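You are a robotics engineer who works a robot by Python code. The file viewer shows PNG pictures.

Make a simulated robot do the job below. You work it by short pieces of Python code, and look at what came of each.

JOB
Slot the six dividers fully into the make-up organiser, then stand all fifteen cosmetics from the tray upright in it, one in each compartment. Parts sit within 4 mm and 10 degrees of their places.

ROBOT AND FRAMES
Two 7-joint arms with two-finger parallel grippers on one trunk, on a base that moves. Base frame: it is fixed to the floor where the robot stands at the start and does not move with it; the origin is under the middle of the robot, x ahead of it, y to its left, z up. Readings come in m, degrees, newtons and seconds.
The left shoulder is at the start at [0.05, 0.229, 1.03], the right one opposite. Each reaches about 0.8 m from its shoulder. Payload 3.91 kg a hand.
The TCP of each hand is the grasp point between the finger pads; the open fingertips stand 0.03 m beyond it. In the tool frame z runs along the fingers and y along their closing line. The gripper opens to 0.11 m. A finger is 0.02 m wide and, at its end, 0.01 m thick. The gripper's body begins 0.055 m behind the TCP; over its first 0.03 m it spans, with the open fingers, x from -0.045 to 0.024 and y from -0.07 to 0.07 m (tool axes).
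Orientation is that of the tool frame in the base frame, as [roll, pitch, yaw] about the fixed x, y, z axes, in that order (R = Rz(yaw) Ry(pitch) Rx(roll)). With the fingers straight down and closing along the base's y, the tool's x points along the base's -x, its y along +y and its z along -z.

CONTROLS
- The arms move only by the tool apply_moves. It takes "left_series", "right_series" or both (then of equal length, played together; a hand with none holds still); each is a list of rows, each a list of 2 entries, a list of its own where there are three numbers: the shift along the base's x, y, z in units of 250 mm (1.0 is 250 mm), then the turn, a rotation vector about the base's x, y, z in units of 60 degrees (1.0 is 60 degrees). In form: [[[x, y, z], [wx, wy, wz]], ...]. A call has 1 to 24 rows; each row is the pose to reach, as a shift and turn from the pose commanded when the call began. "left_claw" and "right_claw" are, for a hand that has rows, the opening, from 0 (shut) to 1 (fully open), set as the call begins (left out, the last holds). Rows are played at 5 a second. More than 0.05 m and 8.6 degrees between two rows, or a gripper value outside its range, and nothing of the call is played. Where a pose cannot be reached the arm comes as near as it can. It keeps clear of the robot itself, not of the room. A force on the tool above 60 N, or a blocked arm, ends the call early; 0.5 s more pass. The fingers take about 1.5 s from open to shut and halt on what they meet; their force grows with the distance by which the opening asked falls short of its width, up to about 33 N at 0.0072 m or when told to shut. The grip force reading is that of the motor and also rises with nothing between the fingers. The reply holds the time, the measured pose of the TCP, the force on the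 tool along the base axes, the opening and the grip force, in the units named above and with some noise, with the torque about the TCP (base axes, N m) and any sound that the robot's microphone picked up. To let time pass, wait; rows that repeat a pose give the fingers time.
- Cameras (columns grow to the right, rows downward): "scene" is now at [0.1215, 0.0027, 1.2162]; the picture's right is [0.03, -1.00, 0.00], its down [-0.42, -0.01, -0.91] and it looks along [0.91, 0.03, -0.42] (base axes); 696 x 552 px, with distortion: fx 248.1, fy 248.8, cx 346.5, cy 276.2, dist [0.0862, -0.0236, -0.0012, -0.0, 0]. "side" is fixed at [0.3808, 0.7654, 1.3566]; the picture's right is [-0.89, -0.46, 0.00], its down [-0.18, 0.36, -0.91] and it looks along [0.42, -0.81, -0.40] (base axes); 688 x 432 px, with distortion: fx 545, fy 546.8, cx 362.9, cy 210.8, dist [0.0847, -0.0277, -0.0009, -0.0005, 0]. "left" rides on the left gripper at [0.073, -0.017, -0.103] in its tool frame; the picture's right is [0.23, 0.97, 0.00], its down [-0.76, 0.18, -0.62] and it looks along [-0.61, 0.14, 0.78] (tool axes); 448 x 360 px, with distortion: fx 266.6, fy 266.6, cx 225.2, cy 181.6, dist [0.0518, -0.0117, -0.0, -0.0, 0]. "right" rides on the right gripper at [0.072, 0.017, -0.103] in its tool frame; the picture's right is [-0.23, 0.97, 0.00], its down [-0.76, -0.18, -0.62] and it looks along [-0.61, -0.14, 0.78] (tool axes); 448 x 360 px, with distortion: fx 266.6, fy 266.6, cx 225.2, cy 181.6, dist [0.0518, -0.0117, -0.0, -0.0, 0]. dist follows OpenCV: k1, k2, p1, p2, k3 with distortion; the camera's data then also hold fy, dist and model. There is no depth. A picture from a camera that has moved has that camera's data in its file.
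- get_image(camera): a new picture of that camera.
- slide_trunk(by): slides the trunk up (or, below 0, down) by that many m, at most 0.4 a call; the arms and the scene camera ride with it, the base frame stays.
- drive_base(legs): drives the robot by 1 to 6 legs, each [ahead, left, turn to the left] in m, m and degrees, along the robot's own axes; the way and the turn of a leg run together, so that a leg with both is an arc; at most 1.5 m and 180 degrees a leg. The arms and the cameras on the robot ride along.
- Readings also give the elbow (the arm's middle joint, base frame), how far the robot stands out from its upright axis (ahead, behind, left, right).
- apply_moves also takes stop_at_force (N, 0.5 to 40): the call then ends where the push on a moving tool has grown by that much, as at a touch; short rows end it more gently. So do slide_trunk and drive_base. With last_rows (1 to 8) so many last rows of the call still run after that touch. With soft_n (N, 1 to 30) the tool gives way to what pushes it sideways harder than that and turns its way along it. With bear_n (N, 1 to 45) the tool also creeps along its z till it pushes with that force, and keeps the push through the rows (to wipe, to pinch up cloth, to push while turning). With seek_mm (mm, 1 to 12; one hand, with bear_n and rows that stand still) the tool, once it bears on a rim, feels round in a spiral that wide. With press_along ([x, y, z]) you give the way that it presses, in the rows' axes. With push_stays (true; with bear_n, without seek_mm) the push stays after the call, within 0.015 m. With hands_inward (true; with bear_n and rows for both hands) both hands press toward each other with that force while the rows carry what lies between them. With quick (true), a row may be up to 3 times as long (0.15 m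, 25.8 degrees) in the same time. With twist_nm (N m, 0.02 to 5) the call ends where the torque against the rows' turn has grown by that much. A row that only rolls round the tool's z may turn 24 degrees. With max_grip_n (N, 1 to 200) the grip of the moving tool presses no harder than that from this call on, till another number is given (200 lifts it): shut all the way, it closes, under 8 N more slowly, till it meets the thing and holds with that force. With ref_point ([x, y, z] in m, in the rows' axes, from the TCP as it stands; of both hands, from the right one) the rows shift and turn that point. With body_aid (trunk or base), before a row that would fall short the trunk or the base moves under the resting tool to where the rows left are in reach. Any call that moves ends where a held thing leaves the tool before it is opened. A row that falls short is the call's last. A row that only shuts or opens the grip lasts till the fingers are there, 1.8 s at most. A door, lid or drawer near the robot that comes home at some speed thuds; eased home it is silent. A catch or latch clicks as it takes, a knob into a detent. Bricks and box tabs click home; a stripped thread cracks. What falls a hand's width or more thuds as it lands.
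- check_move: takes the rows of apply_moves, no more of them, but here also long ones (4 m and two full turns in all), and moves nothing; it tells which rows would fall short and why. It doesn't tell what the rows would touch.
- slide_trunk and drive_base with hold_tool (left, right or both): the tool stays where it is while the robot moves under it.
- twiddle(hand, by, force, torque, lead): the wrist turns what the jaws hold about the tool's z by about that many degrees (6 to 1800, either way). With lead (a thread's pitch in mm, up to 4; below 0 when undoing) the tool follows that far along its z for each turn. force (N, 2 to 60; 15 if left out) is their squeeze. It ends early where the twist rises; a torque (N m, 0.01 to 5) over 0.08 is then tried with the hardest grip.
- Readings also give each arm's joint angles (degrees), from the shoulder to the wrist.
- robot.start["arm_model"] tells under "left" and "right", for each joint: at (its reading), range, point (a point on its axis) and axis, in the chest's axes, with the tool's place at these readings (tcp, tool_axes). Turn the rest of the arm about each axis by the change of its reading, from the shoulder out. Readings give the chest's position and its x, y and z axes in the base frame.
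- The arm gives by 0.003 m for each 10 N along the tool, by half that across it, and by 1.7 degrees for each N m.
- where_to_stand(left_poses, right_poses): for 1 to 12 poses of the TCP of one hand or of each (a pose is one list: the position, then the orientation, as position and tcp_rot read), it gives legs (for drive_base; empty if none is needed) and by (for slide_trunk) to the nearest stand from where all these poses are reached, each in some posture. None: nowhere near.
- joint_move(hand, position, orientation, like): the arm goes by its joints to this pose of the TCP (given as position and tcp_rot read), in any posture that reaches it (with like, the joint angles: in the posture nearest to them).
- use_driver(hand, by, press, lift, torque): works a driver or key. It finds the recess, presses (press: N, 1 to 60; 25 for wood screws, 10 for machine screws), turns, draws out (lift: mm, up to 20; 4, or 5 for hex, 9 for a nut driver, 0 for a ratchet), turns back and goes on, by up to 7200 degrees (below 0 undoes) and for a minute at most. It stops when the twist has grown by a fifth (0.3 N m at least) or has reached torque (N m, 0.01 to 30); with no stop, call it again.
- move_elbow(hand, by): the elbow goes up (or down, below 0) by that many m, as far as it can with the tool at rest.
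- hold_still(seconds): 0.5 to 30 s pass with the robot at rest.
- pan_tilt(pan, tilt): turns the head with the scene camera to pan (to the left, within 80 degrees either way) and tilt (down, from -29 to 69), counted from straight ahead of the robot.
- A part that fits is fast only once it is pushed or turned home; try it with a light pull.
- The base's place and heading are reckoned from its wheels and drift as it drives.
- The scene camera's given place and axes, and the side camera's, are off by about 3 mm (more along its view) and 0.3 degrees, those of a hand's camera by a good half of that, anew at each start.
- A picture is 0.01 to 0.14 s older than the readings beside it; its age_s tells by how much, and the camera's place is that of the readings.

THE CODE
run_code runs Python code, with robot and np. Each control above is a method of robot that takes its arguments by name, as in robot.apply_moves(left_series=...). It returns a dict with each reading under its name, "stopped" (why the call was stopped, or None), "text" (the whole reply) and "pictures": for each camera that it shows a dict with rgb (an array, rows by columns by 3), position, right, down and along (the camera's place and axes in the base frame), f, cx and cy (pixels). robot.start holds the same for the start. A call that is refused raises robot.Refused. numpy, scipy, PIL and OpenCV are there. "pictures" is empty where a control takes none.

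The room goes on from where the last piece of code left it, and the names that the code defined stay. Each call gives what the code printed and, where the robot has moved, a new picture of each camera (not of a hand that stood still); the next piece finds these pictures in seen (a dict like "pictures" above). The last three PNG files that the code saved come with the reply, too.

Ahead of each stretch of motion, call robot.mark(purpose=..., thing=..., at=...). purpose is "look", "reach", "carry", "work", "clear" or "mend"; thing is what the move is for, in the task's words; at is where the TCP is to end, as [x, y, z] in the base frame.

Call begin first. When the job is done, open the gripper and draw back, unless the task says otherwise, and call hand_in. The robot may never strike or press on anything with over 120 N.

Request:
begin()

```text
The code runs in /workdir/runs/start0.
time: 0.0
left_position: [0.3878, 0.1553, 1.1656]
left_tcp_rot: [-180.0, 0.0, -179.9]
left_wrist_force: [-0.3, 0.0, -0.2]
left_ft_torque: [0.01, -0.02, 0.01]
left_opening: 0.11
left_gripper_force: 0.1
left_joint angles: [133.6, 33.1, -89.4, 85.7, -52.7, 115.2, -118.4]
left_elbow: [0.2463, 0.3836, 1.2169]
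right_position: [0.3901, -0.1458, 1.1462]
right_tcp_rot: [-179.9, 0.1, -180.0]
right_wrist_force: [-0.6, -0.1, -0.2]
right_ft_torque: [0.03, 0.01, -0.03]
right_opening: 0.11
right_gripper_force: 0.0
right_joint angles: [128.0, 33.0, -84.3, 88.5, -56.0, 115.2, -114.9]
right_elbow: [0.2622, -0.379, 1.1996]
trunk travel left (down, up): [-0.25, 0.253]
robot x, y, heading: [0.0009, -0.0026, 0.1]
stands out: [0.435, 0.295, 0.444, 0.446]
chest position: [0.0003, 0.0001, 1.0301]
chest axes: [[1.0, 0.0, 0.0], [0.0, 1.0, 0.0], [0.0, 0.0, 1.0]]
head pan, tilt: [1.7, 24.8]
at 0 s; pictures: scene, right, left, side
```

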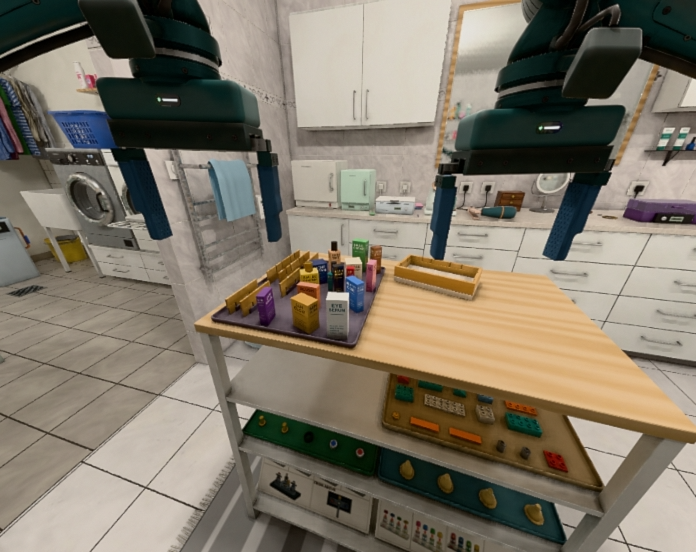

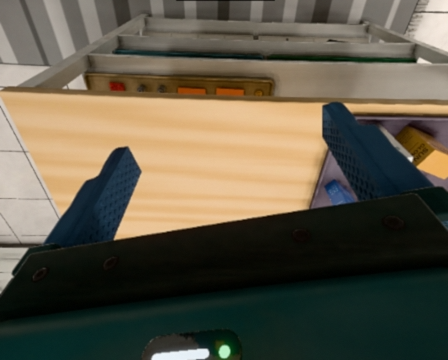

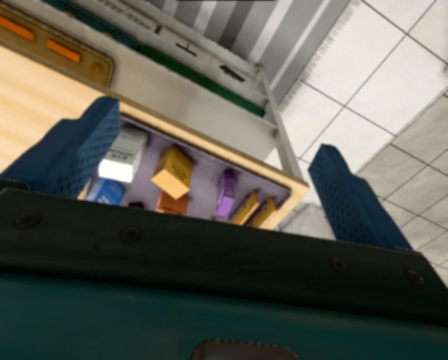

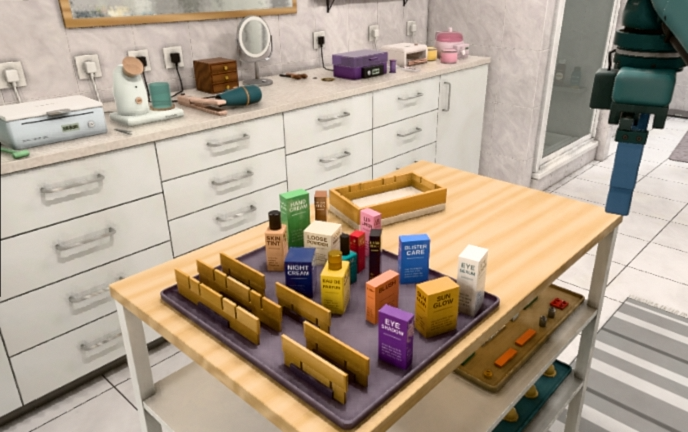

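```python
import numpy as np, cv2
from PIL import Image
print(robot.start.keys())
for k,v in robot.start['pictures'].items():
    print(k,{a:(b if a!='rgb' else b.shape) for a,b in v.items()})
print(robot.start['arm_model'])
def crop(p,box,s,name):
    im=Image.fromarray(p['rgb']).crop(box); im=im.resize((int(im.width*s),int(im.height*s)),Image.BICUBIC); im.save(name)
P0=robot.start['pictures']
crop(P0['scene'],(190,220,500,360),4,'a.png')
crop(P0['side'],(140,150,520,432),3.3,'b.png')
```

```text
dict_keys(['stopped', 'text', 'time', 'left_position', 'left_tcp_rot', 'left_wrist_force', 'left_ft_torque', 'left_opening', 'left_gripper_force', 'left_joint angles', 'left_elbow', 'right_position', 'right_tcp_rot', 'right_wrist_force', 'right_ft_torque', 'right_opening', 'right_gripper_force', 'right_joint angles', 'right_elbow', 'trunk travel left (down, up)', 'robot x, y, heading', 'stands out', 'chest position', 'chest axes', 'head pan, tilt', 'pictures', 'arm_model'])
scene {'position': array([0.1215, 0.0027, 1.2162]), 'right': array([ 0.0292, -0.9996,  0.    ]), 'down': array([-0.4199, -0.0123, -0.9075]), 'along': array([ 0.9071,  0.0265, -0.4201]), 'f': 248.1, 'cx': 346.5, 'cy': 276.2, 'fy': 248.8, 'dist': array([ 0.0862, -0.0236, -0.0012, -0.    ,  0.    ]), 'model': 'radial', 'age_s': 0.046, 'rgb': (552, 696, 3)}
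right {'position': array([ 0.3174, -0.1295,  1.2483]), 'right': array([0.2281, 0.9737, 0.0016]), 'down': array([ 0.7622, -0.1795,  0.622 ]), 'along': array([ 0.6059, -0.1407, -0.7831]), 'f': 266.6, 'cx': 225.2, 'cy': 181.6, 'fy': 266.6, 'dist': array([ 0.0518, -0.0117, -0.    , -0.    ,  0.    ]), 'model': 'radial', 'age_s': 0.045, 'rgb': (360, 448, 3)}
left {'position': array([0.3145, 0.1375, 1.2682]), 'right': array([-2.304e-01,  9.731e-01, -9.000e-04]), 'down': array([0.7607, 0.1806, 0.6235]), 'along': array([ 0.6069,  0.143 , -0.7818]), 'f': 266.6, 'cx': 225.2, 'cy': 181.6, 'fy': 266.6, 'dist': array([ 0.0518, -0.0117, -0.    , -0.    ,  0.    ]), 'model': 'radial', 'age_s': 0.043, 'rgb': (360, 448, 3)}
side {'position': array([0.3808, 0.7654, 1.3566]), 'right': array([-0.8891, -0.4578,  0.    ]), 'down': array([-0.185 ,  0.3593, -0.9147]), 'along': array([ 0.4187, -0.8132, -0.4042]), 'f': 545.0, 'cx': 362.9, 'cy': 210.8, 'fy': 546.8, 'dist': array([ 0.0847, -0.0277, -0.0009, -0.0005,  0.    ]), 'model': 'radial', 'age_s': 0.074, 'rgb': (432, 688, 3)}
{'left': {'at': [133.63, 33.06, -89.41, 85.73, -52.7, 115.16, -118.42], 'range': [[-66.0, 170.0], [-23.0, 147.0], [-147.0, 147.0], [2.0, 144.0], [-164.0, 164.0], [-115.0, 115.0], [-172.0, 172.0]], 'point': [[0.05, 0.1646, 0.0], [0.05, 0.229, 0.0], [0.1064, 0.2797, 0.0538], [0.2458, 0.3813, 0.187], [0.2988, 0.3171, 0.2388], [0.3869, 0.1549, 0.3256], [0.3869, 0.1549, 0.2706]], 'axis': [[0.0, -1.0, 0.0], [-0.69, 0.0, 0.7238], [-0.6066, -0.5455, -0.5783], [0.694, -0.0086, -0.7199], [-0.4318, 0.7952, -0.4257], [0.8789, 0.4771, -0.0002], [-0.0001, 0.0007, 1.0]], 'slides': [False, False, False, False, False, False, False], 'tcp': [0.3869, 0.1548, 0.1356], 'tool_axes': [[-1.0, -0.0013, -0.0001], [-0.0013, 1.0, -0.0007], [0.0001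, -0.0007, -1.0]]}, 'right': {'at': [127.99, 33.0, -84.27, 88.52, -56.01, 115.16, -114.95], 'range': [[-66.0, 170.0], [-23.0, 147.0], [-147.0, 147.0], [2.0, 144.0], [-164.0, 164.0], [-115.0, 115.0], [-172.0, 172.0]], 'point': [[0.05, -0.1646, 0.0], [0.05, -0.229, 0.0], [0.1115, -0.2796, 0.048], [0.2622, -0.3811, 0.1683], [0.312, -0.3137, 0.2192], [0.39, -0.1464, 0.306], [0.39, -0.1464, 0.251]], 'axis': [[0.0, -1.0, 0.0], [0.6155, 0.0, -0.7882], [0.661, -0.5446, 0.5162], [-0.6553, -0.0838, 0.7507], [0.3826, 0.8201, 0.4255], [-0.9064, 0.4224, 0.0007], [-0.0005, 0.0006, -1.0]], 'slides': [False, False, False, False, False, False, False], 'tcp': [0.3899, -0.1463, 0.116], 'tool_axes': [[-1.0, 0.0007, 0.0005], [0.0007, 1.0, 0.0006], [-0.0005, 0.0006, -1.0]]}}
at 0 s; pictures: a.png, b.png
```

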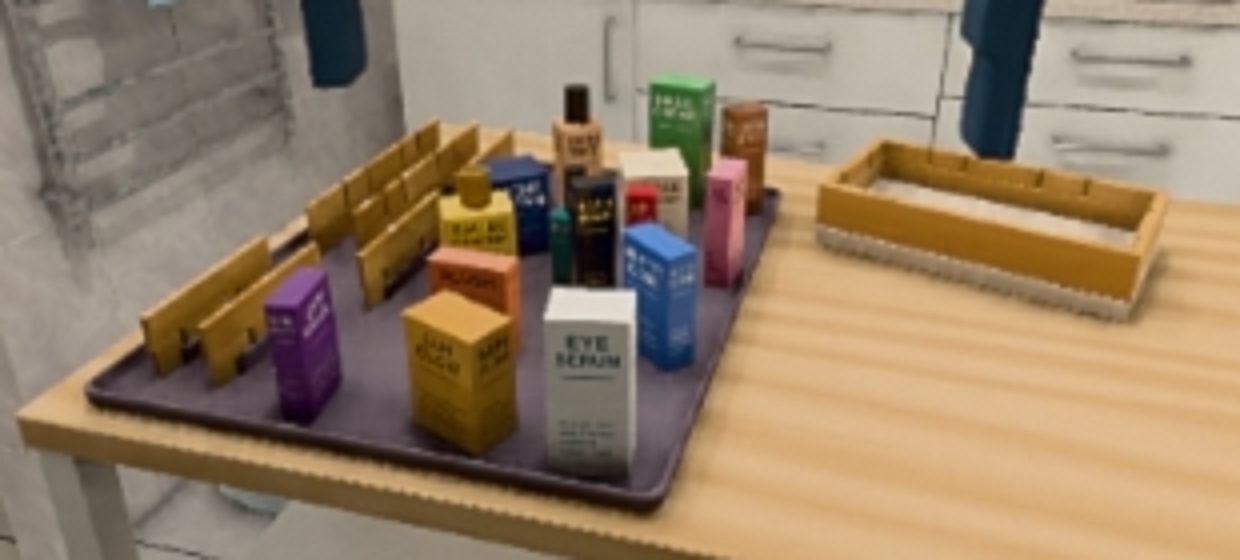

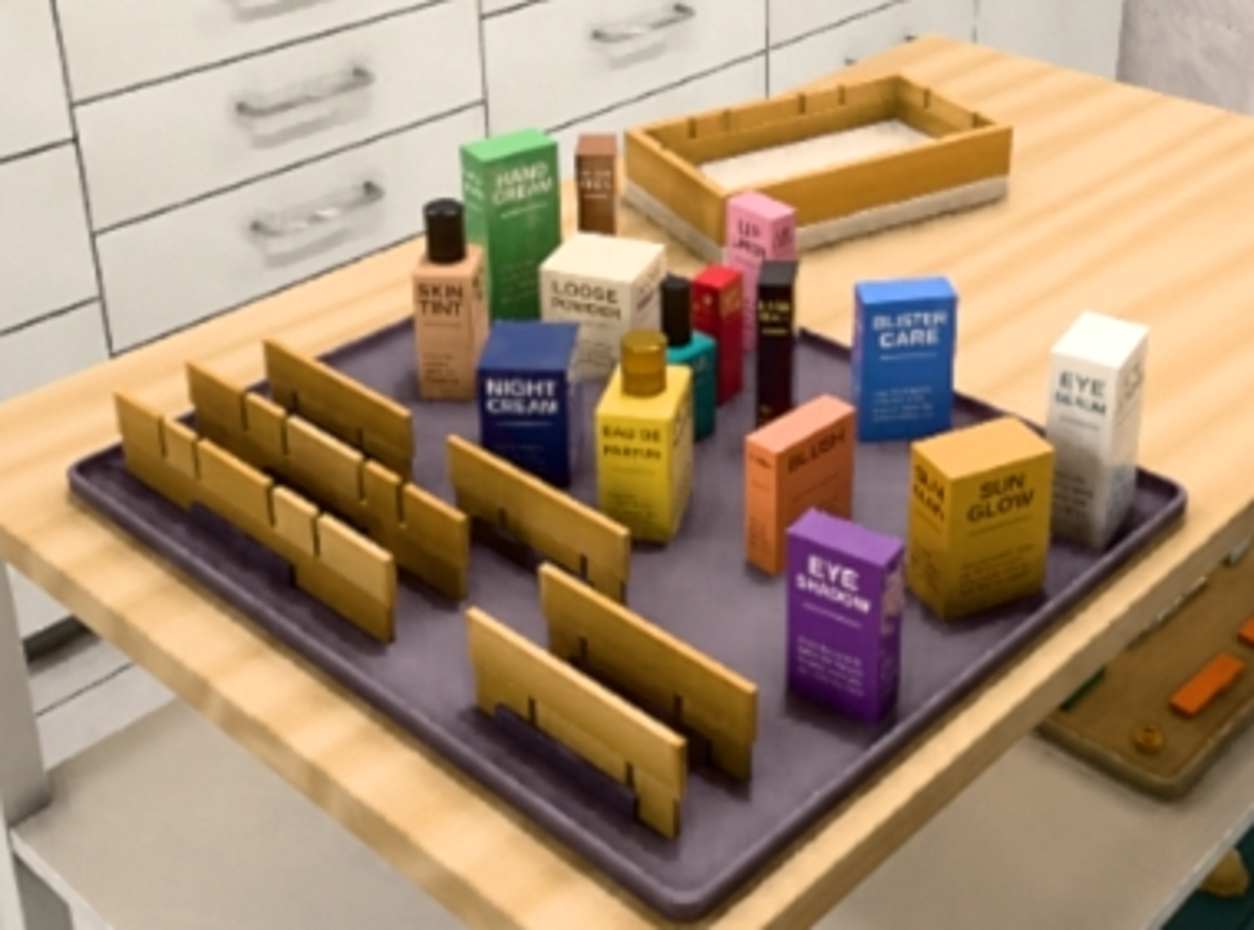

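```python
from scipy.spatial.transform import Rotation as Rot
from scipy.optimize import least_squares
def K(p): return np.array([[p['f'],0,p['cx']],[0,p.get('fy',p['f']),p['cy']],[0,0,1.]])
def Rc(p): return np.array([p['right'],p['down'],p['along']],float)
def ray(p,uv):
    n=cv2.undistortPoints(np.array(uv,float).reshape(-1,1,2),K(p),np.array(p['dist'],float)).reshape(-1,2)
    d=np.c_[n,np.ones(len(n))]@Rc(p); d/=np.linalg.norm(d,axis=1)[:,None]
    return d if np.ndim(uv)>1 else d[0]
def proj(p,X):
    X=np.array(X,float); c=(X.reshape(-1,3)-p['position'])@Rc(p).T
    x=c[:,0]/c[:,2];y=c[:,1]/c[:,2];r2=x*x+y*y;k1,k2,p1,p2,k3=p['dist']
    f=1+k1*r2+k2*r2**2+k3*r2**3
    xd=x*f+2*p1*x*y+p2*(r2+2*x*x); yd=y*f+p1*(r2+2*y*y)+2*p2*x*y
    o=np.c_[p['f']*xd+p['cx'],p.get('fy',p['f'])*yd+p['cy']]
    return o if X.ndim>1 else o[0]
def onz(p,uv,z):
    d=ray(p,uv); t=(z-p['position'][2])/d[...,2]
    return p['position']+d*np.array(t)[...,None]
def tri(*obs):
    A=np.zeros((3,3));b=np.zeros(3)
    for p,uv in obs:
        d=ray(p,uv);M=np.eye(3)-np.outer(d,d);A+=M;b+=M@p['position']
    X=np.linalg.solve(A,b)
    return X,[np.round(proj(p,X)-uv,1) for p,uv in obs]
def avg(cam,n=8):
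    ps=[robot.get_image(camera=cam)['pictures'][cam] for i in range(n)]
    p=dict(ps[-1]); p['rgb']=np.mean([q['rgb'].astype(float) for q in ps],0).round().astype(np.uint8)
    for k in ('position','right','down','along'): p[k]=np.mean([q[k] for q in ps],0)
    return p
def gcrop(p,box,s,name,step=10,lines=None,pts=None,gamma=1.0):
    x0,y0,x1,y1=box
    rgb=p['rgb']
    if gamma!=1: rgb=(255*(rgb/255.)**gamma).astype(np.uint8)
    M=np.array([[s,0,-s*x0],[0,s,-s*y0]],float)
    im=cv2.warpAffine(rgb,M,(int((x1-x0)*s),int((y1-y0)*s)),flags=cv2.INTER_CUBIC)
    im=np.ascontiguousarray(im)
    if step:
      for x in range(int(np.ceil(x0/step))*step,int(x1),step):
        cv2.line(im,(int((x-x0)*s),0),(int((x-x0)*s),8),(255,0,0),1); cv2.putText(im,str(x),(int((x-x0)*s)-12,20),0,0.38,(255,0,0),1)
      for y in range(int(np.ceil(y0/step))*step,int(y1),step):
        cv2.line(im,(0,int((y-y0)*s)),(8,int((y-y0)*s)),(255,0,0),1); cv2.putText(im,str(y),(10,int((y-y0)*s)+4),0,0.38,(255,0,0),1)
    if lines is not None:
        for L in lines:
            col=(0,255,0)
            if isinstance(L,tuple): L,col=L
            L=np.array(L,float)
            q=(proj(p,L)-[x0,y0])*s
            cv2.polylines(im,[np.round(q*16).astype(np.int32)],False,col,1,cv2.LINE_AA,4)
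    if pts is not None:
        for X in pts:
            q=(proj(p,X)-[x0,y0])*s; cv2.circle(im,(int(round(q[0])),int(round(q[1]))),3,(255,0,0),1)
    if name: Image.fromarray(im).save(name)
    return im
np.set_printoptions(precision=4,suppress=True,linewidth=160)
S0=avg('side');C0=avg('scene')
print(C0['position'],C0['along'])
gcrop(S0,(320,160,460,240),9,'a.png')
gcrop(C0,(385,245,495,310),11,'b.png')
```

```text
[0.1215 0.0027 1.2162] [ 0.9071  0.0265 -0.4201]
at 0 s; pictures: a.png, b.png
```

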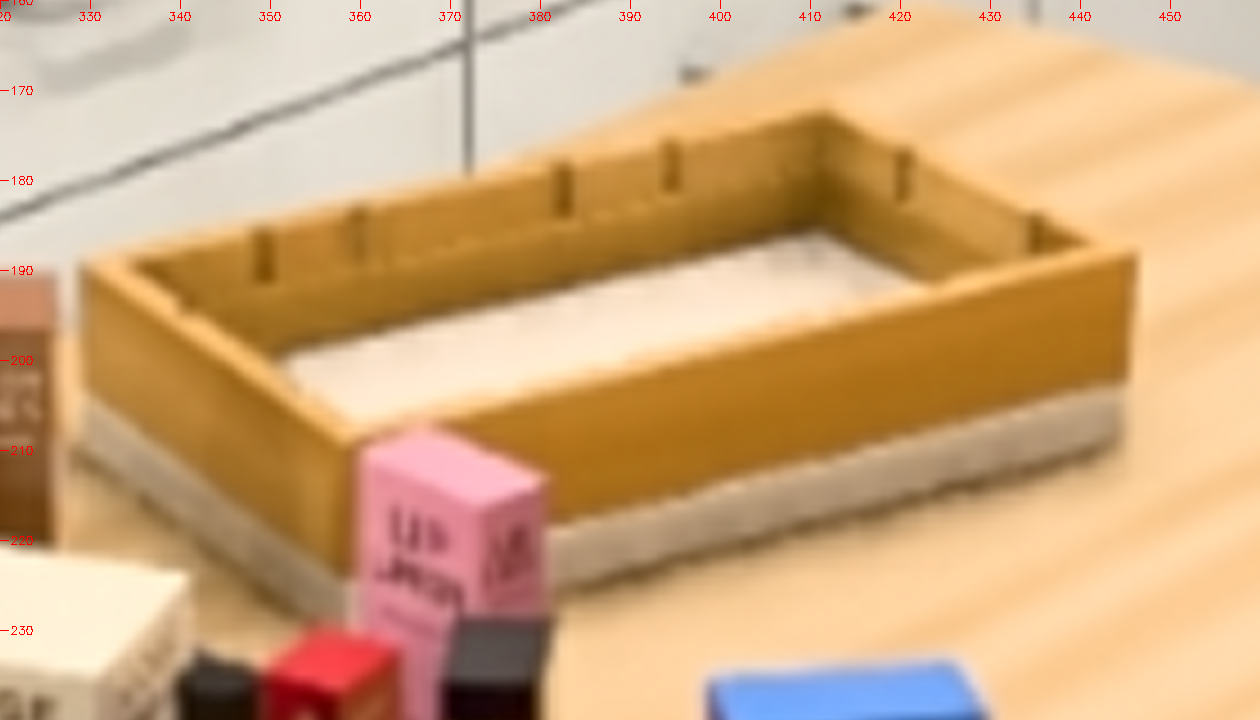

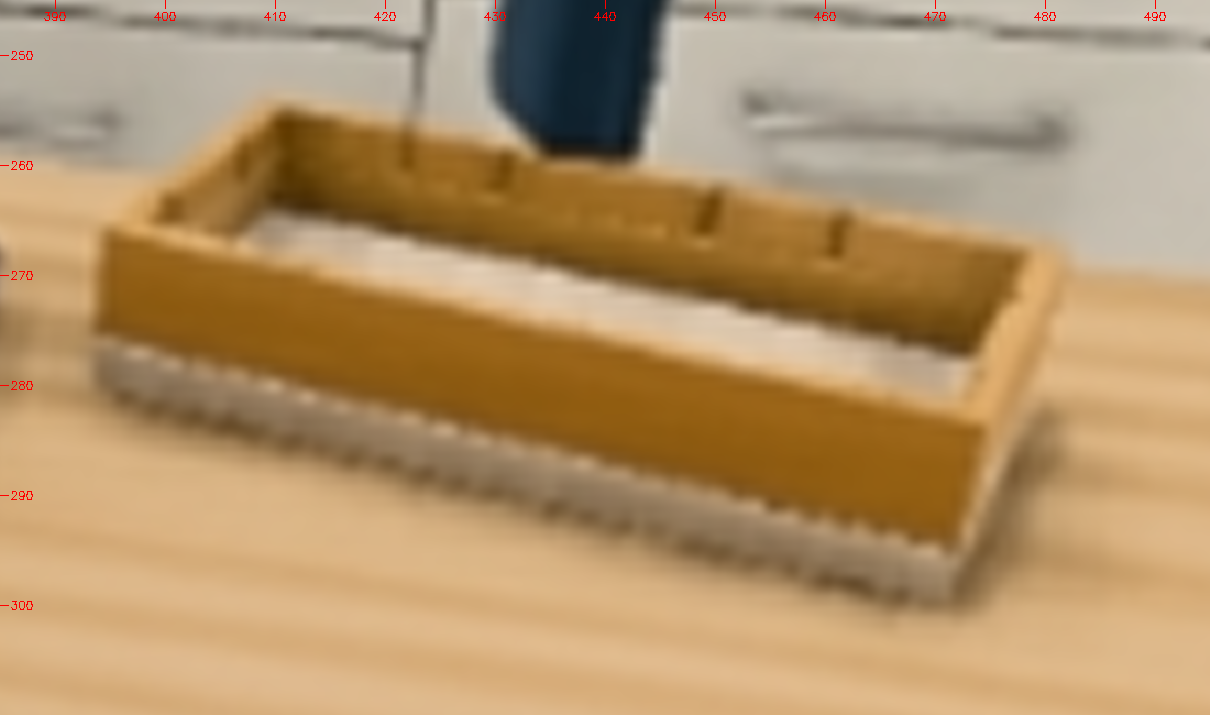

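```python
def T(s,c):
    X,r=tri((S0,s),(C0,c)); return X,r
for n,s,c in [('org far-left',(329,189.3),(409.5,253.8)),('org near-left',(358.5,209.5),(394.5,266)),('org near-right',(446.4,188.4),(474.8,283.6)),('org far-right',(412,171.5),(482,268)),
 ('org nr bottom',(444.5,208.5),(471.5,299.5)),
 ('slot1',(349.3,185.5),(422,257)),('slot2',(360,183),(431,258.7)),('slot3',(382.5,178),(450,262.2)),('slot4',(394.7,175.7),(461.7,264.2))]:
    print(n,*T(s,c))
gcrop(S0,(100,240,400,432),4.2,'a.png')
gcrop(C0,(190,230,400,355),6,'b.png')
gcrop(S0,(250,180,510,380),5,'c.png')
```

```text
org far-left [ 0.9593 -0.1946  0.916 ] [array([-0.1, -0.8]), array([-0.2,  0.5])]
org near-left [ 0.8505 -0.127   0.9149] [array([-0.1, -0.4]), array([-0.1,  0.3])]
org near-right [ 0.7319 -0.3195  0.9148] [array([-0.1, -0.6]), array([-0.2,  0.5])]
org far-right [ 0.8418 -0.3872  0.9142] [array([-0. , -0.3]), array([-0.1,  0.3])]
org nr bottom [ 0.7341 -0.3221  0.8651] [array([-0.1, -0.6]), array([-0.2,  0.5])]
slot1 [ 0.9277 -0.2304  0.9171] [array([-0. , -0.3]), array([-0.1,  0.2])]
slot2 [ 0.9146 -0.2568  0.9162] [array([-0. , -0.3]), array([-0.1,  0.2])]
slot3 [ 0.8822 -0.3071  0.917 ] [array([-0. , -0.2]), array([-0.1,  0.2])]
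slot4 [ 0.8645 -0.3363  0.9168] [array([-0. , -0.5]), array([-0.1,  0.4])]
at 0 s; pictures: a.png, b.png, c.png
```

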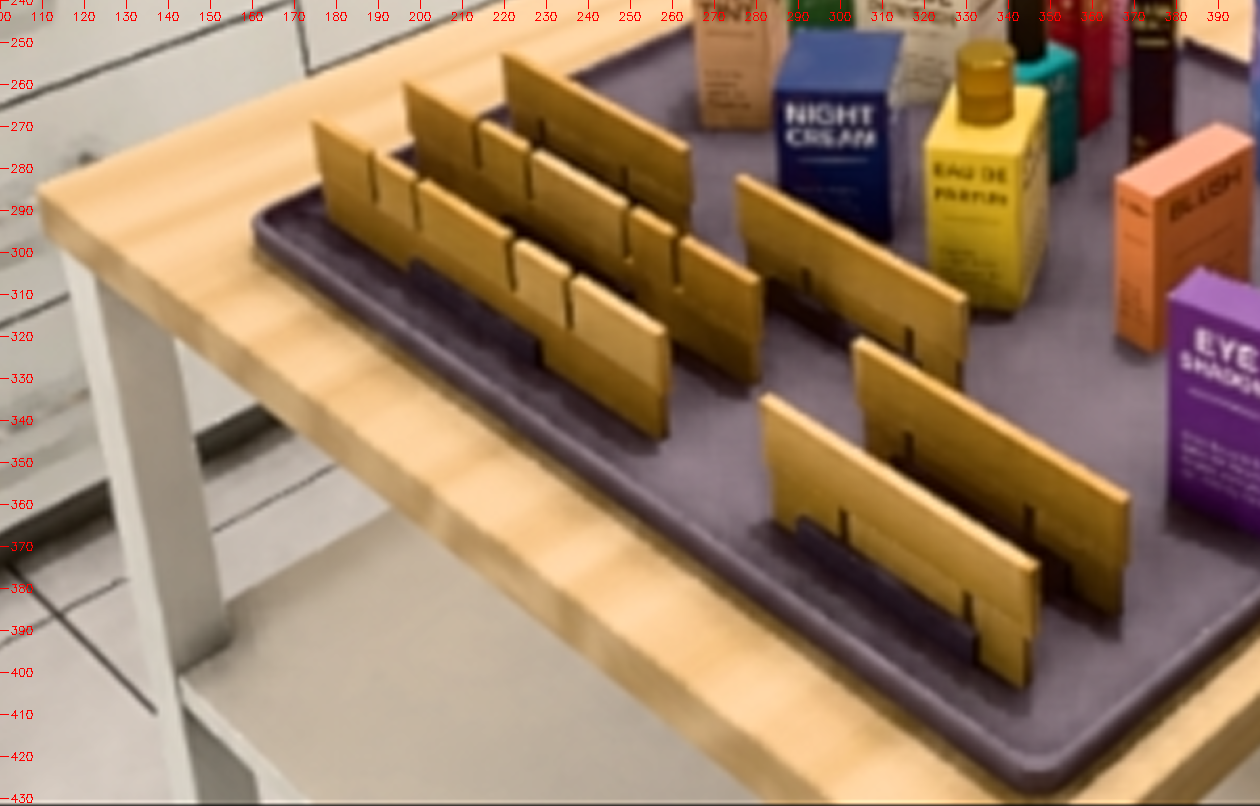

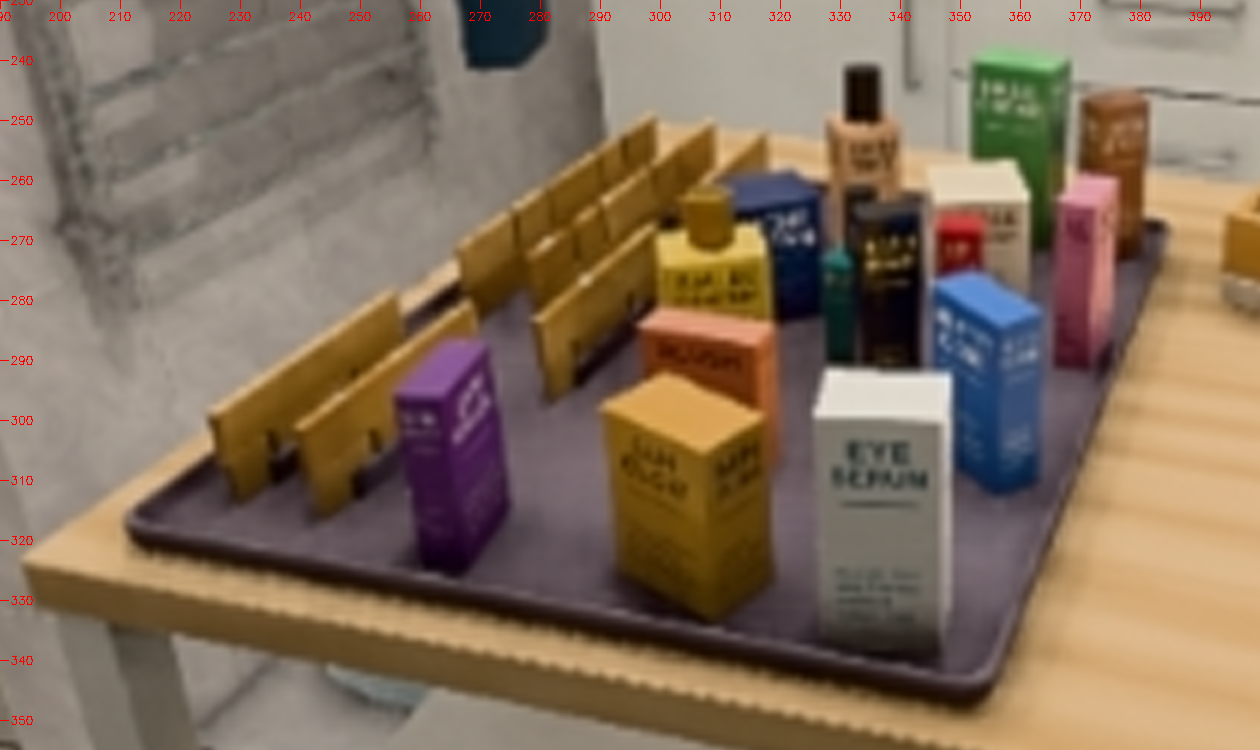

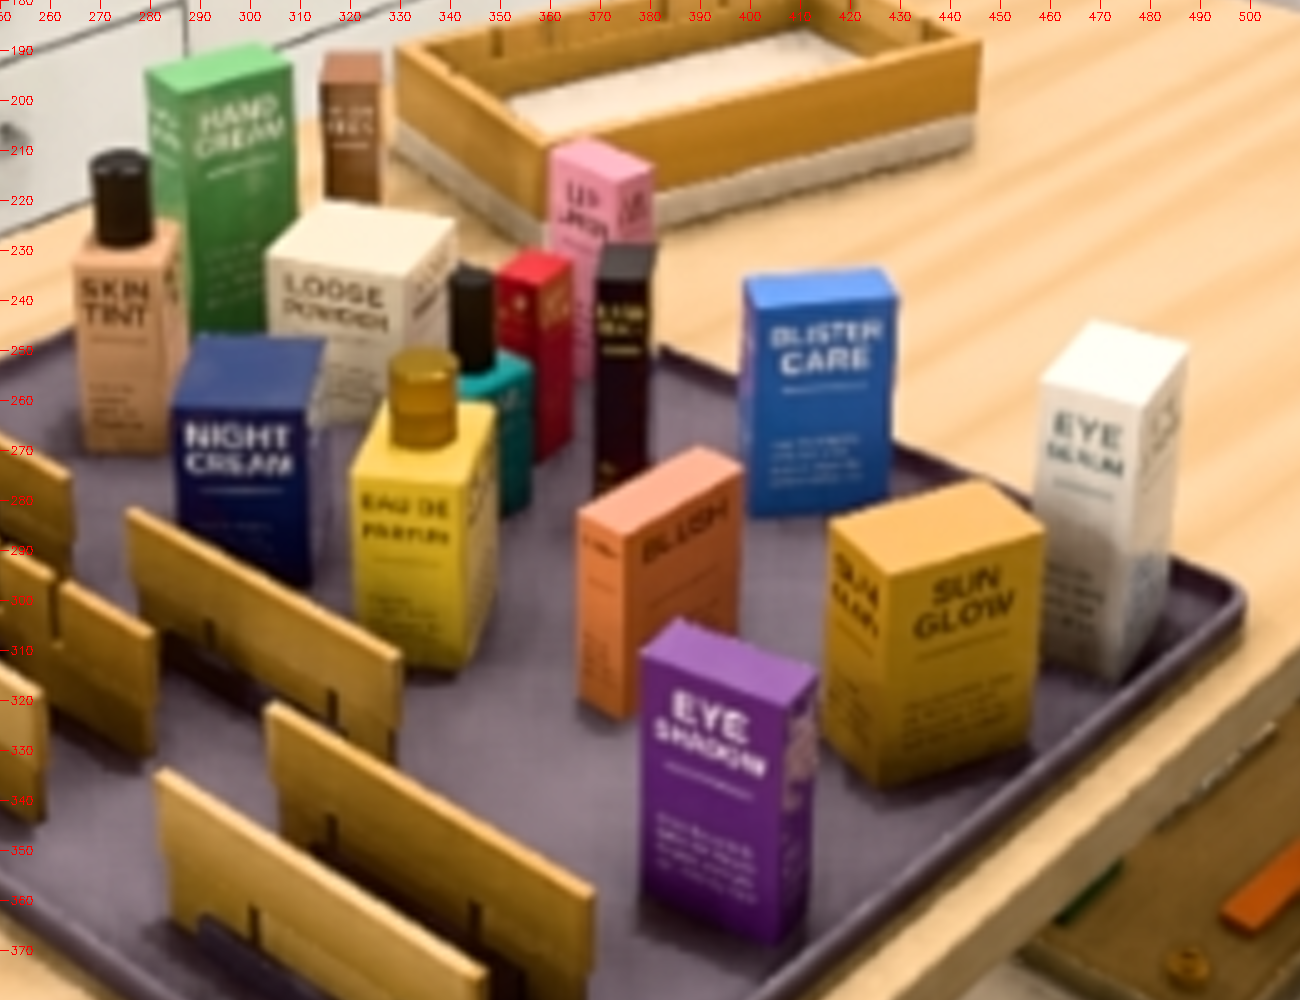

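```python
for n,s,c in [('table near-left',None,None),('table far-left',(109.5,284.5),(297,250)),('table near-right',(622,216),(716,437)),('table far right',(424,160.5),(545,275)),
 ('L1 far',(175,268.5),(298.8,249.5)),('L1 near',(258,318),(266.2,271.5)),
 ('L2 far',(197,259),(308.8,250.5)),('L2 near',(280.5,306),(278,273.5)),
 ('S1 far',(220.5,252.5),(317.5,252.5)),
 ('S2 near',(329.5,311),(279.3,283.5)),
 ('S3 far',(304,321),(268.5,280.5)),('S3 near',(368,358),(239.5,301.5)),
 ('S4 far',(282,334.5),(255.8,278.5)),('S4 near',(346.8,374.5),(225,299.5)),('S4 near bot',(344.5,404),(229,314)),
 ('tray nl',(346,422),(211.5,316)),('tray nr',(498,299),(355,343)),
 ('serum',(478,260.5),(325.8,299.7)),('serum b',(487.5,249),(348.3,300)),('sun',(428,295),(290.3,298)),('sun2',(459,286),(307.8,305)),('sun3',(445,275.5),(317.5,298.5)),
 ('shadow',(408,323.5),(256,295.5)),('hand',(287,198.5),(352,241.5)),
 ]:
    if s: print(n,*T(s,c))
for uv in [(194.5,323.5),(545,275),(696,433)]: print(onz(C0,uv,0.865))
for uv in [(109.5,284.5),(622,216),(424,160.5)]: print(onz(S0,uv,0.865))
```

```text
table far-left [1.1292 0.2448 0.8675] [array([-0.2, -1.2]), array([-0.2,  0.5])]
table near-right [ 0.3842 -0.5189  0.8426] [array([-0.6, -1.7]), array([-0.7,  2.9])]
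table far right [ 0.8981 -0.6147  0.8665] [array([-0. , -0.8]), array([-0.3,  0.7])]
L1 far [1.0114 0.2095 0.9103] [array([-0.2, -1.2]), array([-0.2,  0.5])]
L1 near [0.8032 0.2645 0.9121] [array([-0.1, -0.3]), array([-0.1,  0.2])]
L2 far [1.0016 0.17   0.9105] [array([-0.2, -1. ]), array([-0.1,  0.4])]
L2 near [0.7924 0.2261 0.9115] [array([0., 0.]), array([-0.,  0.])]
S1 far [0.9818 0.1347 0.9104] [array([-0.2, -0.8]), array([-0.1,  0.4])]
S2 near [0.7239 0.2038 0.9117] [array([-0.2, -0.7]), array([-0.1,  0.4])]
S3 far [0.7439 0.2394 0.9107] [array([-0.2, -0.6]), array([-0.1,  0.3])]
S3 near [0.6286 0.2706 0.9117] [array([-0.1, -0.3]), array([-0.1,  0.2])]
S4 far [0.7537 0.2782 0.9112] [array([-0.3, -1. ]), array([-0.2,  0.5])]
S4 near [0.6379 0.3087 0.9113] [array([-0.1, -0.3]), array([-0.1,  0.2])]
S4 near bot [0.6414 0.3099 0.867 ] [array([-0.4, -1. ]), array([-0.3,  0.5])]
tray nl [0.6222 0.3406 0.8741] [array([-0.4, -0.9]), array([-0.3,  0.4])]
tray nr [ 0.5322 -0.0022  0.8717] [array([-0.6, -1.2]), array([-0.4,  1. ])]
serum [0.5544 0.0571 0.9632] [array([0. , 0.1]), array([ 0., -0.])]
serum b [0.553  0.0121 0.9628] [array([-0.2, -0.7]), array([-0.2,  0.5])]
sun [0.5993 0.1418 0.9392] [array([-0.2, -0.4]), array([-0.1,  0.3])]
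sun2 [0.5689 0.098  0.9395] [array([-0.4, -1. ]), array([-0.3,  0.7])]
sun3 [0.5959 0.081  0.9403] [array([-0.3, -0.7]), array([-0.2,  0.5])]
shadow [0.5987 0.2178 0.9424] [array([-0.9, -2.2]), array([-0.6,  1.3])]
hand [0.9273 0.0076 0.972 ] [array([0.1, 0.5]), array([ 0.1, -0.2])]
[0.6064 0.3724 0.865 ]
[ 0.9066 -0.6217  0.865 ]
[ 0.3787 -0.4721  0.865 ]
[1.1294 0.2448 0.865 ]
[ 0.3821 -0.4535  0.865 ]
[ 0.8969 -0.6123  0.865 ]
at 0 s; pictures: none, as the robot has not moved
```

```python
def dn(yaw): return [180,0,180+yaw]
org=[0.846,-0.257,0.93]
tests={
 'R org':dict(right_poses=[org+dn(-31.6)]),
 'L org':dict(left_poses=[org+dn(-31.6)]),
 'R org far':dict(right_poses=[[0.93,-0.20,0.93]+dn(-31.6),[0.84,-0.36,0.93]+dn(-31.6),[0.93,-0.20,1.05]+dn(-31.6)]),
 'L div':dict(left_poses=[[0.907,0.237,0.90]+dn(-15)]),
 'L div+org':dict(left_poses=[[0.907,0.237,0.90]+dn(-15),org+dn(-121.6)]),
 'L div+org2':dict(left_poses=[[0.907,0.237,0.90]+dn(-15),org+dn(58.4)]),
 'R div+org':dict(right_poses=[[0.907,0.237,0.90]+dn(-15),org+dn(58.4)]),
 'R div+org2':dict(right_poses=[[0.907,0.237,0.90]+dn(-15),org+dn(-121.6)]),
}
for k,a in tests.items():
    try:
        r=robot.where_to_stand(**a); print(k,r['text'])
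    except Exception as e: print(k,'ERR',e)
# room
for uv in [(610,350),(696,362),(290,262),(240,300)]: print('floor',uv,onz(C0,uv,0))
for uv in [(0,428),(110,375),(175,345)]: print('floor side',uv,onz(S0,uv,0))
gcrop(C0,(0,0,696,552),1.8,'a.png',step=50)
gcrop(S0,(0,0,688,432),1.8,'b.png',step=50)
```

```text
R org legs: [[0.15, -0.15, 0.0], [0.0, 0.0, 60.0]]
by: 0.0
L org legs: [[0.15, -0.15, 0.0], [0.0, 0.0, -60.0]]
by: 0.1
R org far legs: [[0.15, -0.15, 0.0], [0.0, 0.0, 60.0]]
by: 0.1
L div legs: [[0.225, 0.15, 0.0], [0.0, 0.0, -60.0]]
by: 0.0
L div+org legs: [[0.225, 0.15, 0.0], [0.0, 0.0, -90.0]]
by: 0.1
L div+org2 legs: [[0.225, 0.15, 0.0], [0.0, 0.0, -90.0]]
by: 0.1
R div+org legs: [[0.225, 0.15, 0.0], [0.0, 0.0, 60.0]]
by: 0.1
R div+org2 legs: [[0.225, 0.15, 0.0], [0.0, 0.0, 60.0]]
by: 0.1
floor (610, 350) [ 1.5988 -1.7549  0.    ]
floor (696, 362) [ 1.5047 -2.1894  0.    ]
floor (290, 262) [3.1712 0.8399 0.    ]
floor (240, 300) [2.1775 1.08   0.    ]
floor side (0, 428) [2.0308 0.0782 0.    ]
floor side (110, 375) [ 1.9281 -0.242   0.    ]
floor side (175, 345) [ 1.8466 -0.4714  0.    ]
at 0 s; pictures: scene, side, a.png, b.png
```

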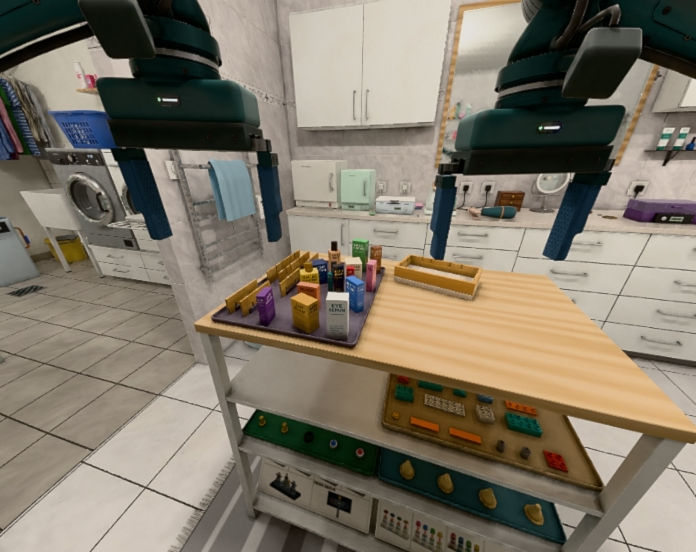

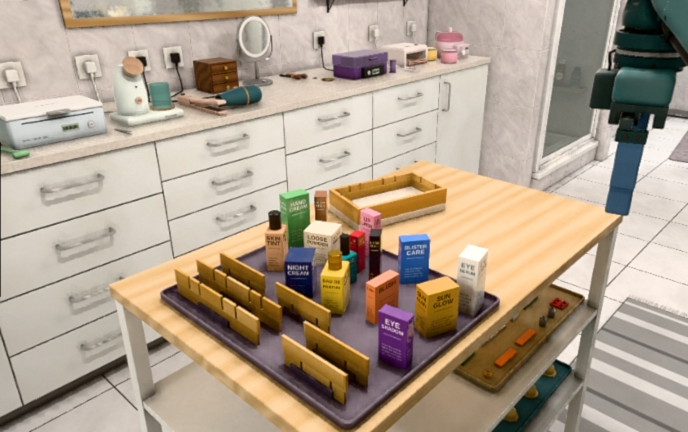

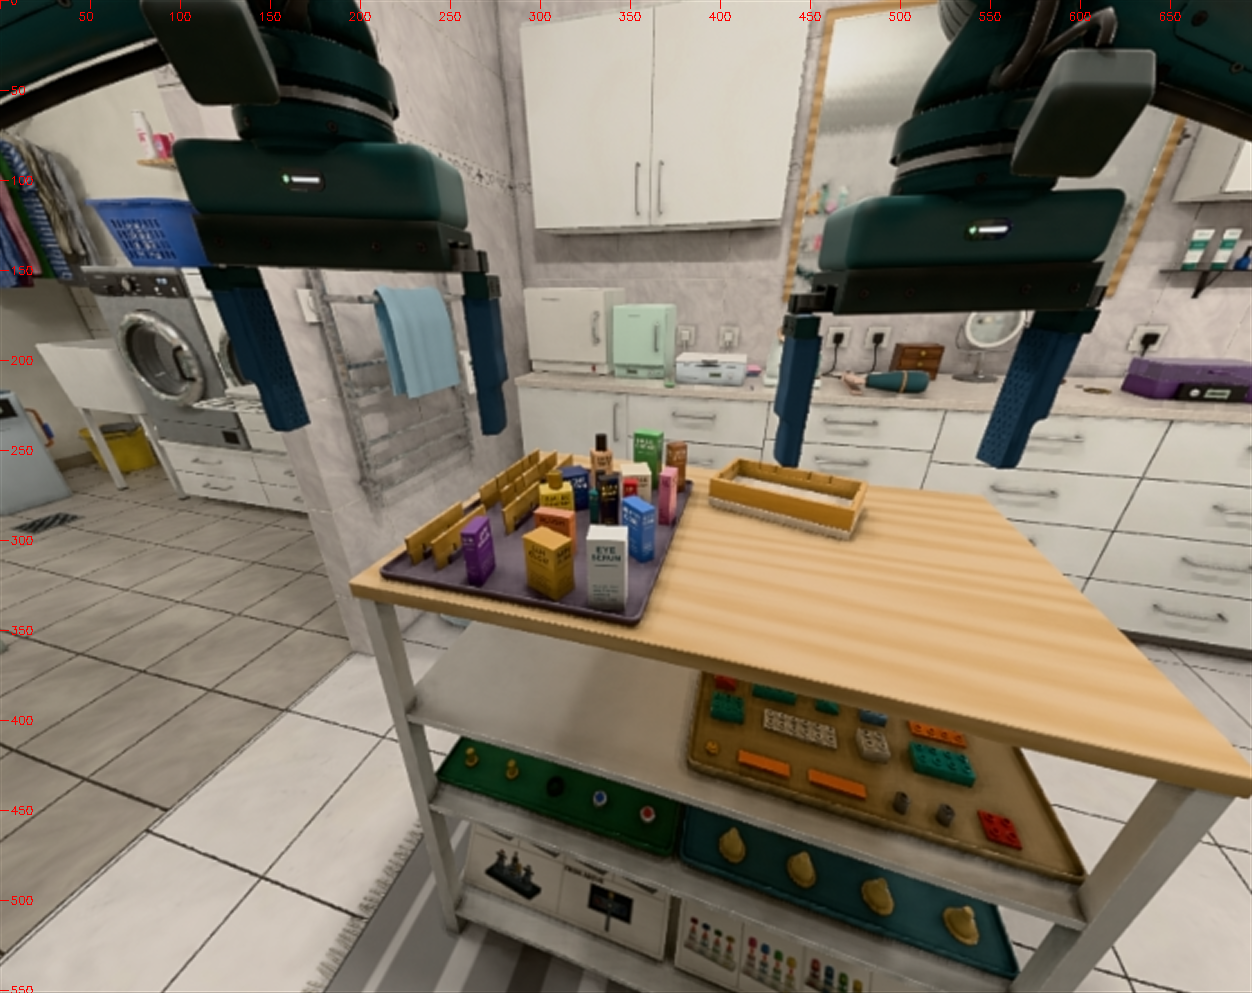

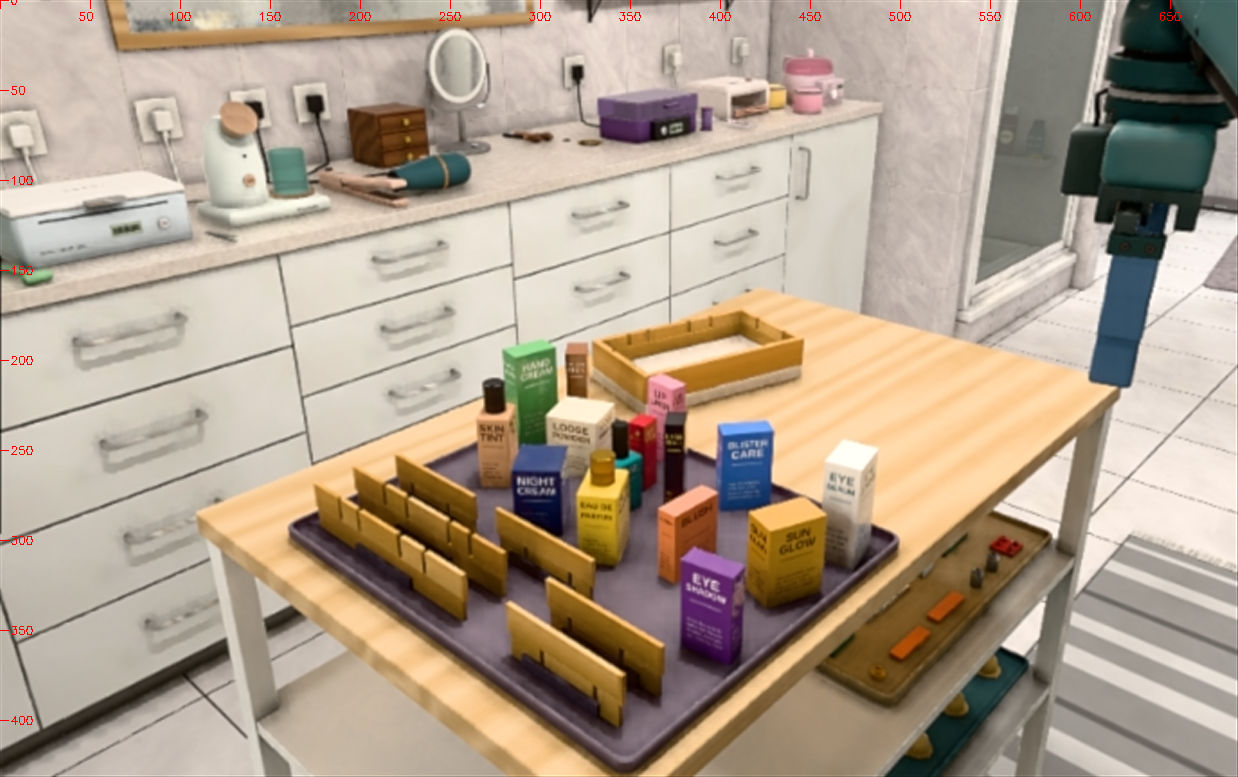

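```python
AM=robot.start['arm_model']
def fk(q,hand='left',full=False):
    m=AM[hand]; R=np.eye(3); t=np.zeros(3); pts=[]; axs=[]
    for i in range(7):
        a=np.array(m['axis'][i]);a=a/np.linalg.norm(a);p=np.array(m['point'][i])
        pts.append(R@p+t); axs.append(R@a)
        Ri=Rot.from_rotvec(a*np.radians(q[i]-m['at'][i])).as_matrix()
        t=R@(p-Ri@p)+t; R=R@Ri
    P=R@np.array(m['tcp'])+t; A=R@np.array(m['tool_axes']).T
    return (P,A,np.array(pts),np.array(axs)) if full else (P,A)
def Rdn(yaw): return Rot.from_euler('xyz',[180,0,180+yaw],degrees=True).as_matrix()
def ik(P,A,q0,hand='left',margin=2,it=60):
    rg=np.array(AM[hand]['range']);lo=rg[:,0]+margin;hi=rg[:,1]-margin
    q=np.clip(np.array(q0,float),lo,hi)
    for k in range(it):
        p,a,pts,axs=fk(q,hand,True)
        e=np.r_[P-p,0.3*Rot.from_matrix(A@a.T).as_rotvec()]
        if np.linalg.norm(e)<2e-4: break
        J=np.r_[np.cross(axs,p-pts).T,0.3*axs.T]
        free=np.ones(7,bool)
        for _ in range(3):
            Jf=J*free
            dq=np.degrees(Jf.T@np.linalg.solve(Jf@Jf.T+4e-4*np.eye(6),e))
            bad=((q<=lo+1e-6)&(dq<0))|((q>=hi-1e-6)&(dq>0))
            if not bad.any(): break
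            free&=~bad
        dq*=min(1,20/np.abs(dq).max()); q=np.clip(q+dq,lo,hi)
    return q,np.linalg.norm(e)
print(fk(np.zeros(7),full=True))
def Rz(d): return Rot.from_euler('z',d,degrees=True).as_matrix()
def inchest(P,A,st):
    x,y,h,z=st; R=Rz(h); return R.T@(np.array(P)-[x,y,z]),R.T@A
targets={'L1':[0.907,0.237,0.91],'L1up':[0.907,0.237,1.06],'S4':[0.695,0.293,0.91],'org':[0.846,-0.257,0.91],'orgup':[0.846,-0.257,1.08],'orgfar':[0.86,-0.345,0.97],'orgfarup':[0.86,-0.345,1.08],'serum':[0.57,0.035,0.95],'serumup':[0.57,0.035,1.09],'hand':[0.93,-0.02,0.96]}
for st in [(0.2,0.02,-75,1.13),(0.2,0.02,-75,1.23),(0.2,0.02,-60,1.18),(0.2,0.02,-90,1.18)]:
    print(st)
    for n,P in targets.items():
        s=''
        for yaw in range(-180,180,30):
            p,a=inchest(P,Rdn(yaw),st)
            best=None
            for q7 in (-120,0,120):
                q,e=ik(p,a,[80,40,-60,60,-30,80,q7])
                if best is None or e<best[1]: best=(q,e)
                if e<1e-3: break
            s+=' %5d'%best[0][6] if best[1]<1e-3 else '   ---'
            if best[1]<1e-3: qq=best[0]
        print('%9s'%n,s,np.round(qq))
```

```text
(array([ 0.0502,  0.2289, -0.8   ]), array([[-1.    ,  0.0001,  0.0001],
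       [ 0.0001,  1.    , -0.    ],
       [-0.0001, -0.    , -1.    ]]), array([[ 0.05  ,  0.1646,  0.    ],
       [ 0.05  ,  0.229 ,  0.    ],
       [ 0.05  ,  0.229 , -0.093 ],
       [ 0.0701,  0.229 , -0.31  ],
       [ 0.0501,  0.2289, -0.406 ],
       [ 0.0501,  0.2289, -0.61  ],
       [ 0.0502,  0.2289, -0.665 ]]), array([[ 0.    , -1.    ,  0.    ],
       [ 1.    ,  0.    ,  0.    ],
       [-0.    ,  0.    ,  1.    ],
       [-0.    , -1.    ,  0.    ],
       [-0.0002,  0.0001,  1.    ],
       [-0.0001, -1.    ,  0.0001],
       [-0.0001,  0.    ,  1.    ]]))
(0.2, 0.02, -75, 1.13)
       L1      8    34  -167  -141  -110   154  -167  -138  -111   -85   -55   -89 [ 75.  62.  99.  72.  98.  92. -90.]
     L1up    -58    40  -161  -136   130   160  -168  -138  -109   -79   -48   -88 [106.  65.  62.  67.  89. 105. -89.]
       S4    -50   -20     9  -169  -150    99   126   ---   ---  -140  -110  -133 [  91.   65.   95.  113.   92.   84. -133.]
      org     74   104   134   164  -165  -135  -105   -75   -45   -15    14    44 [ 82.  78. -85.  77. -91.  86.  44.]
    orgup     72   102   132   162  -167  -137  -107   -77   -47   -17    12    42 [104.  73. -82.  70. -93. 112.  42.]
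   orgfar     67    97   127   157   ---  -142  -112   -82   -52   -22     7    37 [ 94.  58. -91.  50. -90.  93.  37.]
 orgfarup     63    93   123   153   ---  -147  -117   -86   -56   -26     3    33 [107.  53. -91.  41. -93. 106.  33.]
    serum    ---   ---   ---   ---   ---   ---   ---   ---   ---   ---   ---   --- [107.  53. -91.  41. -93. 106.  33.]
  serumup    ---   ---   ---   ---   ---   ---   ---   ---   ---   ---   ---   --- [107.  53. -91.  41. -93. 106.  33.]
     hand     45  -155  -127  -101   165  -164  -134  -104   -74   -46   -20   -63 [ 82.  32.  82.  78.  99. 100. -63.]
(0.2, 0.02, -75, 1.23)
       L1      2    25  -166  -140  -107   145  -170  -144  -117   -94   -75   -24 [  73.  123. -121.   67.  -59.   55.  -24.]
     L1up     10    40  -166  -139  -110   160  -167  -137  -109   -79   -47   -90 [ 84.  63.  88.  72.  95.  96. -90.]
       S4    -10     0    18  -170  -158   119   138  -151  -130  -120  -101   -31 [  52.  145. -134.  108.  -53.   23.  -31.]
      org     72   102   132   162  -167  -137  -107   -77   -47   -17    12    42 [ 70.  74. -88.  71. -90.  72.  43.]
    orgup     73   103   133   163  -166  -136  -106   -76   -46   -16    13    44 [ 90.  77. -83.  76. -92.  97.  44.]
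   orgfar     66    96   126   156   ---  -143  -113   -83   -53   -23     6    36 [ 82.  57. -92.  49. -88.  81.  36.]
 orgfarup     67    97   127   157   ---  -143  -112   -82   -52   -22     7    37 [ 95.  58. -91.  50. -90.  95.  37.]
    serum    ---   ---   ---   ---   ---   ---   ---   ---   ---   ---   ---   --- [ 95.  58. -91.  50. -90.  95.  37.]
  serumup    ---   ---   ---   ---   ---   ---   ---   ---   ---   ---   ---   --- [ 95.  58. -91.  50. -90.  95.  37.]
     hand     43  -166  -144  -114   163  -165  -135  -106   -76   -48   -22    13 [ 61. 105. -87.  76. -76.  68.  14.]
(0.2, 0.02, -60, 1.18)
       L1     18    46  -164  -136   138   166  -160  -130  -101   -73   -47   -29 [  1. 115. -68.  74. -29.  47. -29.]
     L1up    -55    50  -147  -119   141   168  -158  -128   -98   -69   -43   -22 [ 19. 127. -64.  74. -42.  69. -22.]
       S4     24    51    76  -169  -149   170  -155  -126   -95   -68   -43   -28 [  24.  137. -103.  118.  -44.   21.  -28.]
      org     69    99   129   158   ---  -140  -110   -80   -50   -20     9    38 [  89.   48. -105.   58.  -82.   76.   39.]
    orgup     68    98   128   158   ---  -141  -111   -81   -51   -21     8    38 [ 105.   48. -101.   57.  -82.   96.   39.]
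   orgfar    ---   ---   ---   ---   ---   ---   ---   ---   ---   ---   ---   --- [ 105.   48. -101.   57.  -82.   96.   39.]
 orgfarup    ---   ---   ---   ---   ---   ---   ---   ---   ---   ---   ---   --- [ 105.   48. -101.   57.  -82.   96.   39.]
    serum    ---   ---   ---   ---   ---   ---   ---   ---   ---   ---   ---   --- [ 105.   48. -101.   57.  -82.   96.   39.]
  serumup    ---   ---   ---   ---   ---   ---   ---   ---   ---   ---   ---   --- [ 105.   48. -101.   57.  -82.   96.   39.]
     hand     48    78   108   138   168  -161  -131  -101   -71   -41   -11    18 [ 59.  81. -59.  71. -94.  89.  19.]
(0.2, 0.02, -90, 1.18)
       L1    -11     9    34  -148  -118   129   154  -158  -131  -110   -85   -38 [  71.  138. -128.   58.  -45.   59.  -39.]
     L1up    -58    28  -160  -130  -100   148   169  -151  -121   -91   -61   -88 [141.  94.  18.  58. 104. 106. -88.]
       S4     77   ---   ---   ---   ---   ---   ---   -72   -42   ---   ---   --- [ -25.   85. -145.   99.  -84.  -80.  -42.]
      org   -169  -145   124   161  -168  -138  -108   -78   -48   -19     4    41 [ 59. 101. -81.  84. -81.  69.  41.]
    orgup     71   101   128   161  -168  -138  -108   -78   -48   -18     8    41 [ 80. 102. -66.  83. -90. 104.  42.]
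code6:28: RuntimeWarning: divide by zero encountered in scalar divide
  dq*=min(1,20/np.abs(dq).max()); q=np.clip(q+dq,lo,hi)
   orgfar     69  -123   -94   159   169  -140  -110   -80   -50   -20     9    39 [ 75.  86. -77.  66. -90.  87.  40.]
 orgfarup     68    97   127   158   169  -141  -111   -81   -51   -22     7    38 [ 90.  83. -71.  63. -99. 107.  38.]
    serum    ---   ---   ---   ---   ---   ---   ---   ---   ---   ---   ---   --- [ 90.  83. -71.  63. -99. 107.  38.]
  serumup    ---   ---   ---   ---   ---   ---   ---   ---   ---   ---   ---   --- [ 90.  83. -71.  63. -99. 107.  38.]
     hand     31  -169  -150  -120   151   170  -143  -115   -88   -65   -41     4 [ 65. 127. -96.  77. -68.  69.   5.]
at 0 s; pictures: none, as the robot has not moved
```

```python
gcrop(S0,(168,245,288,350),10,'a.png',gamma=0.8)
gcrop(S0,(268,272,378,412),8,'b.png',gamma=0.7)
gcrop(S0,(212,245,338,340),10,'c.png',gamma=0.7)
```

```text
at 0 s; pictures: a.png, b.png, c.png
```

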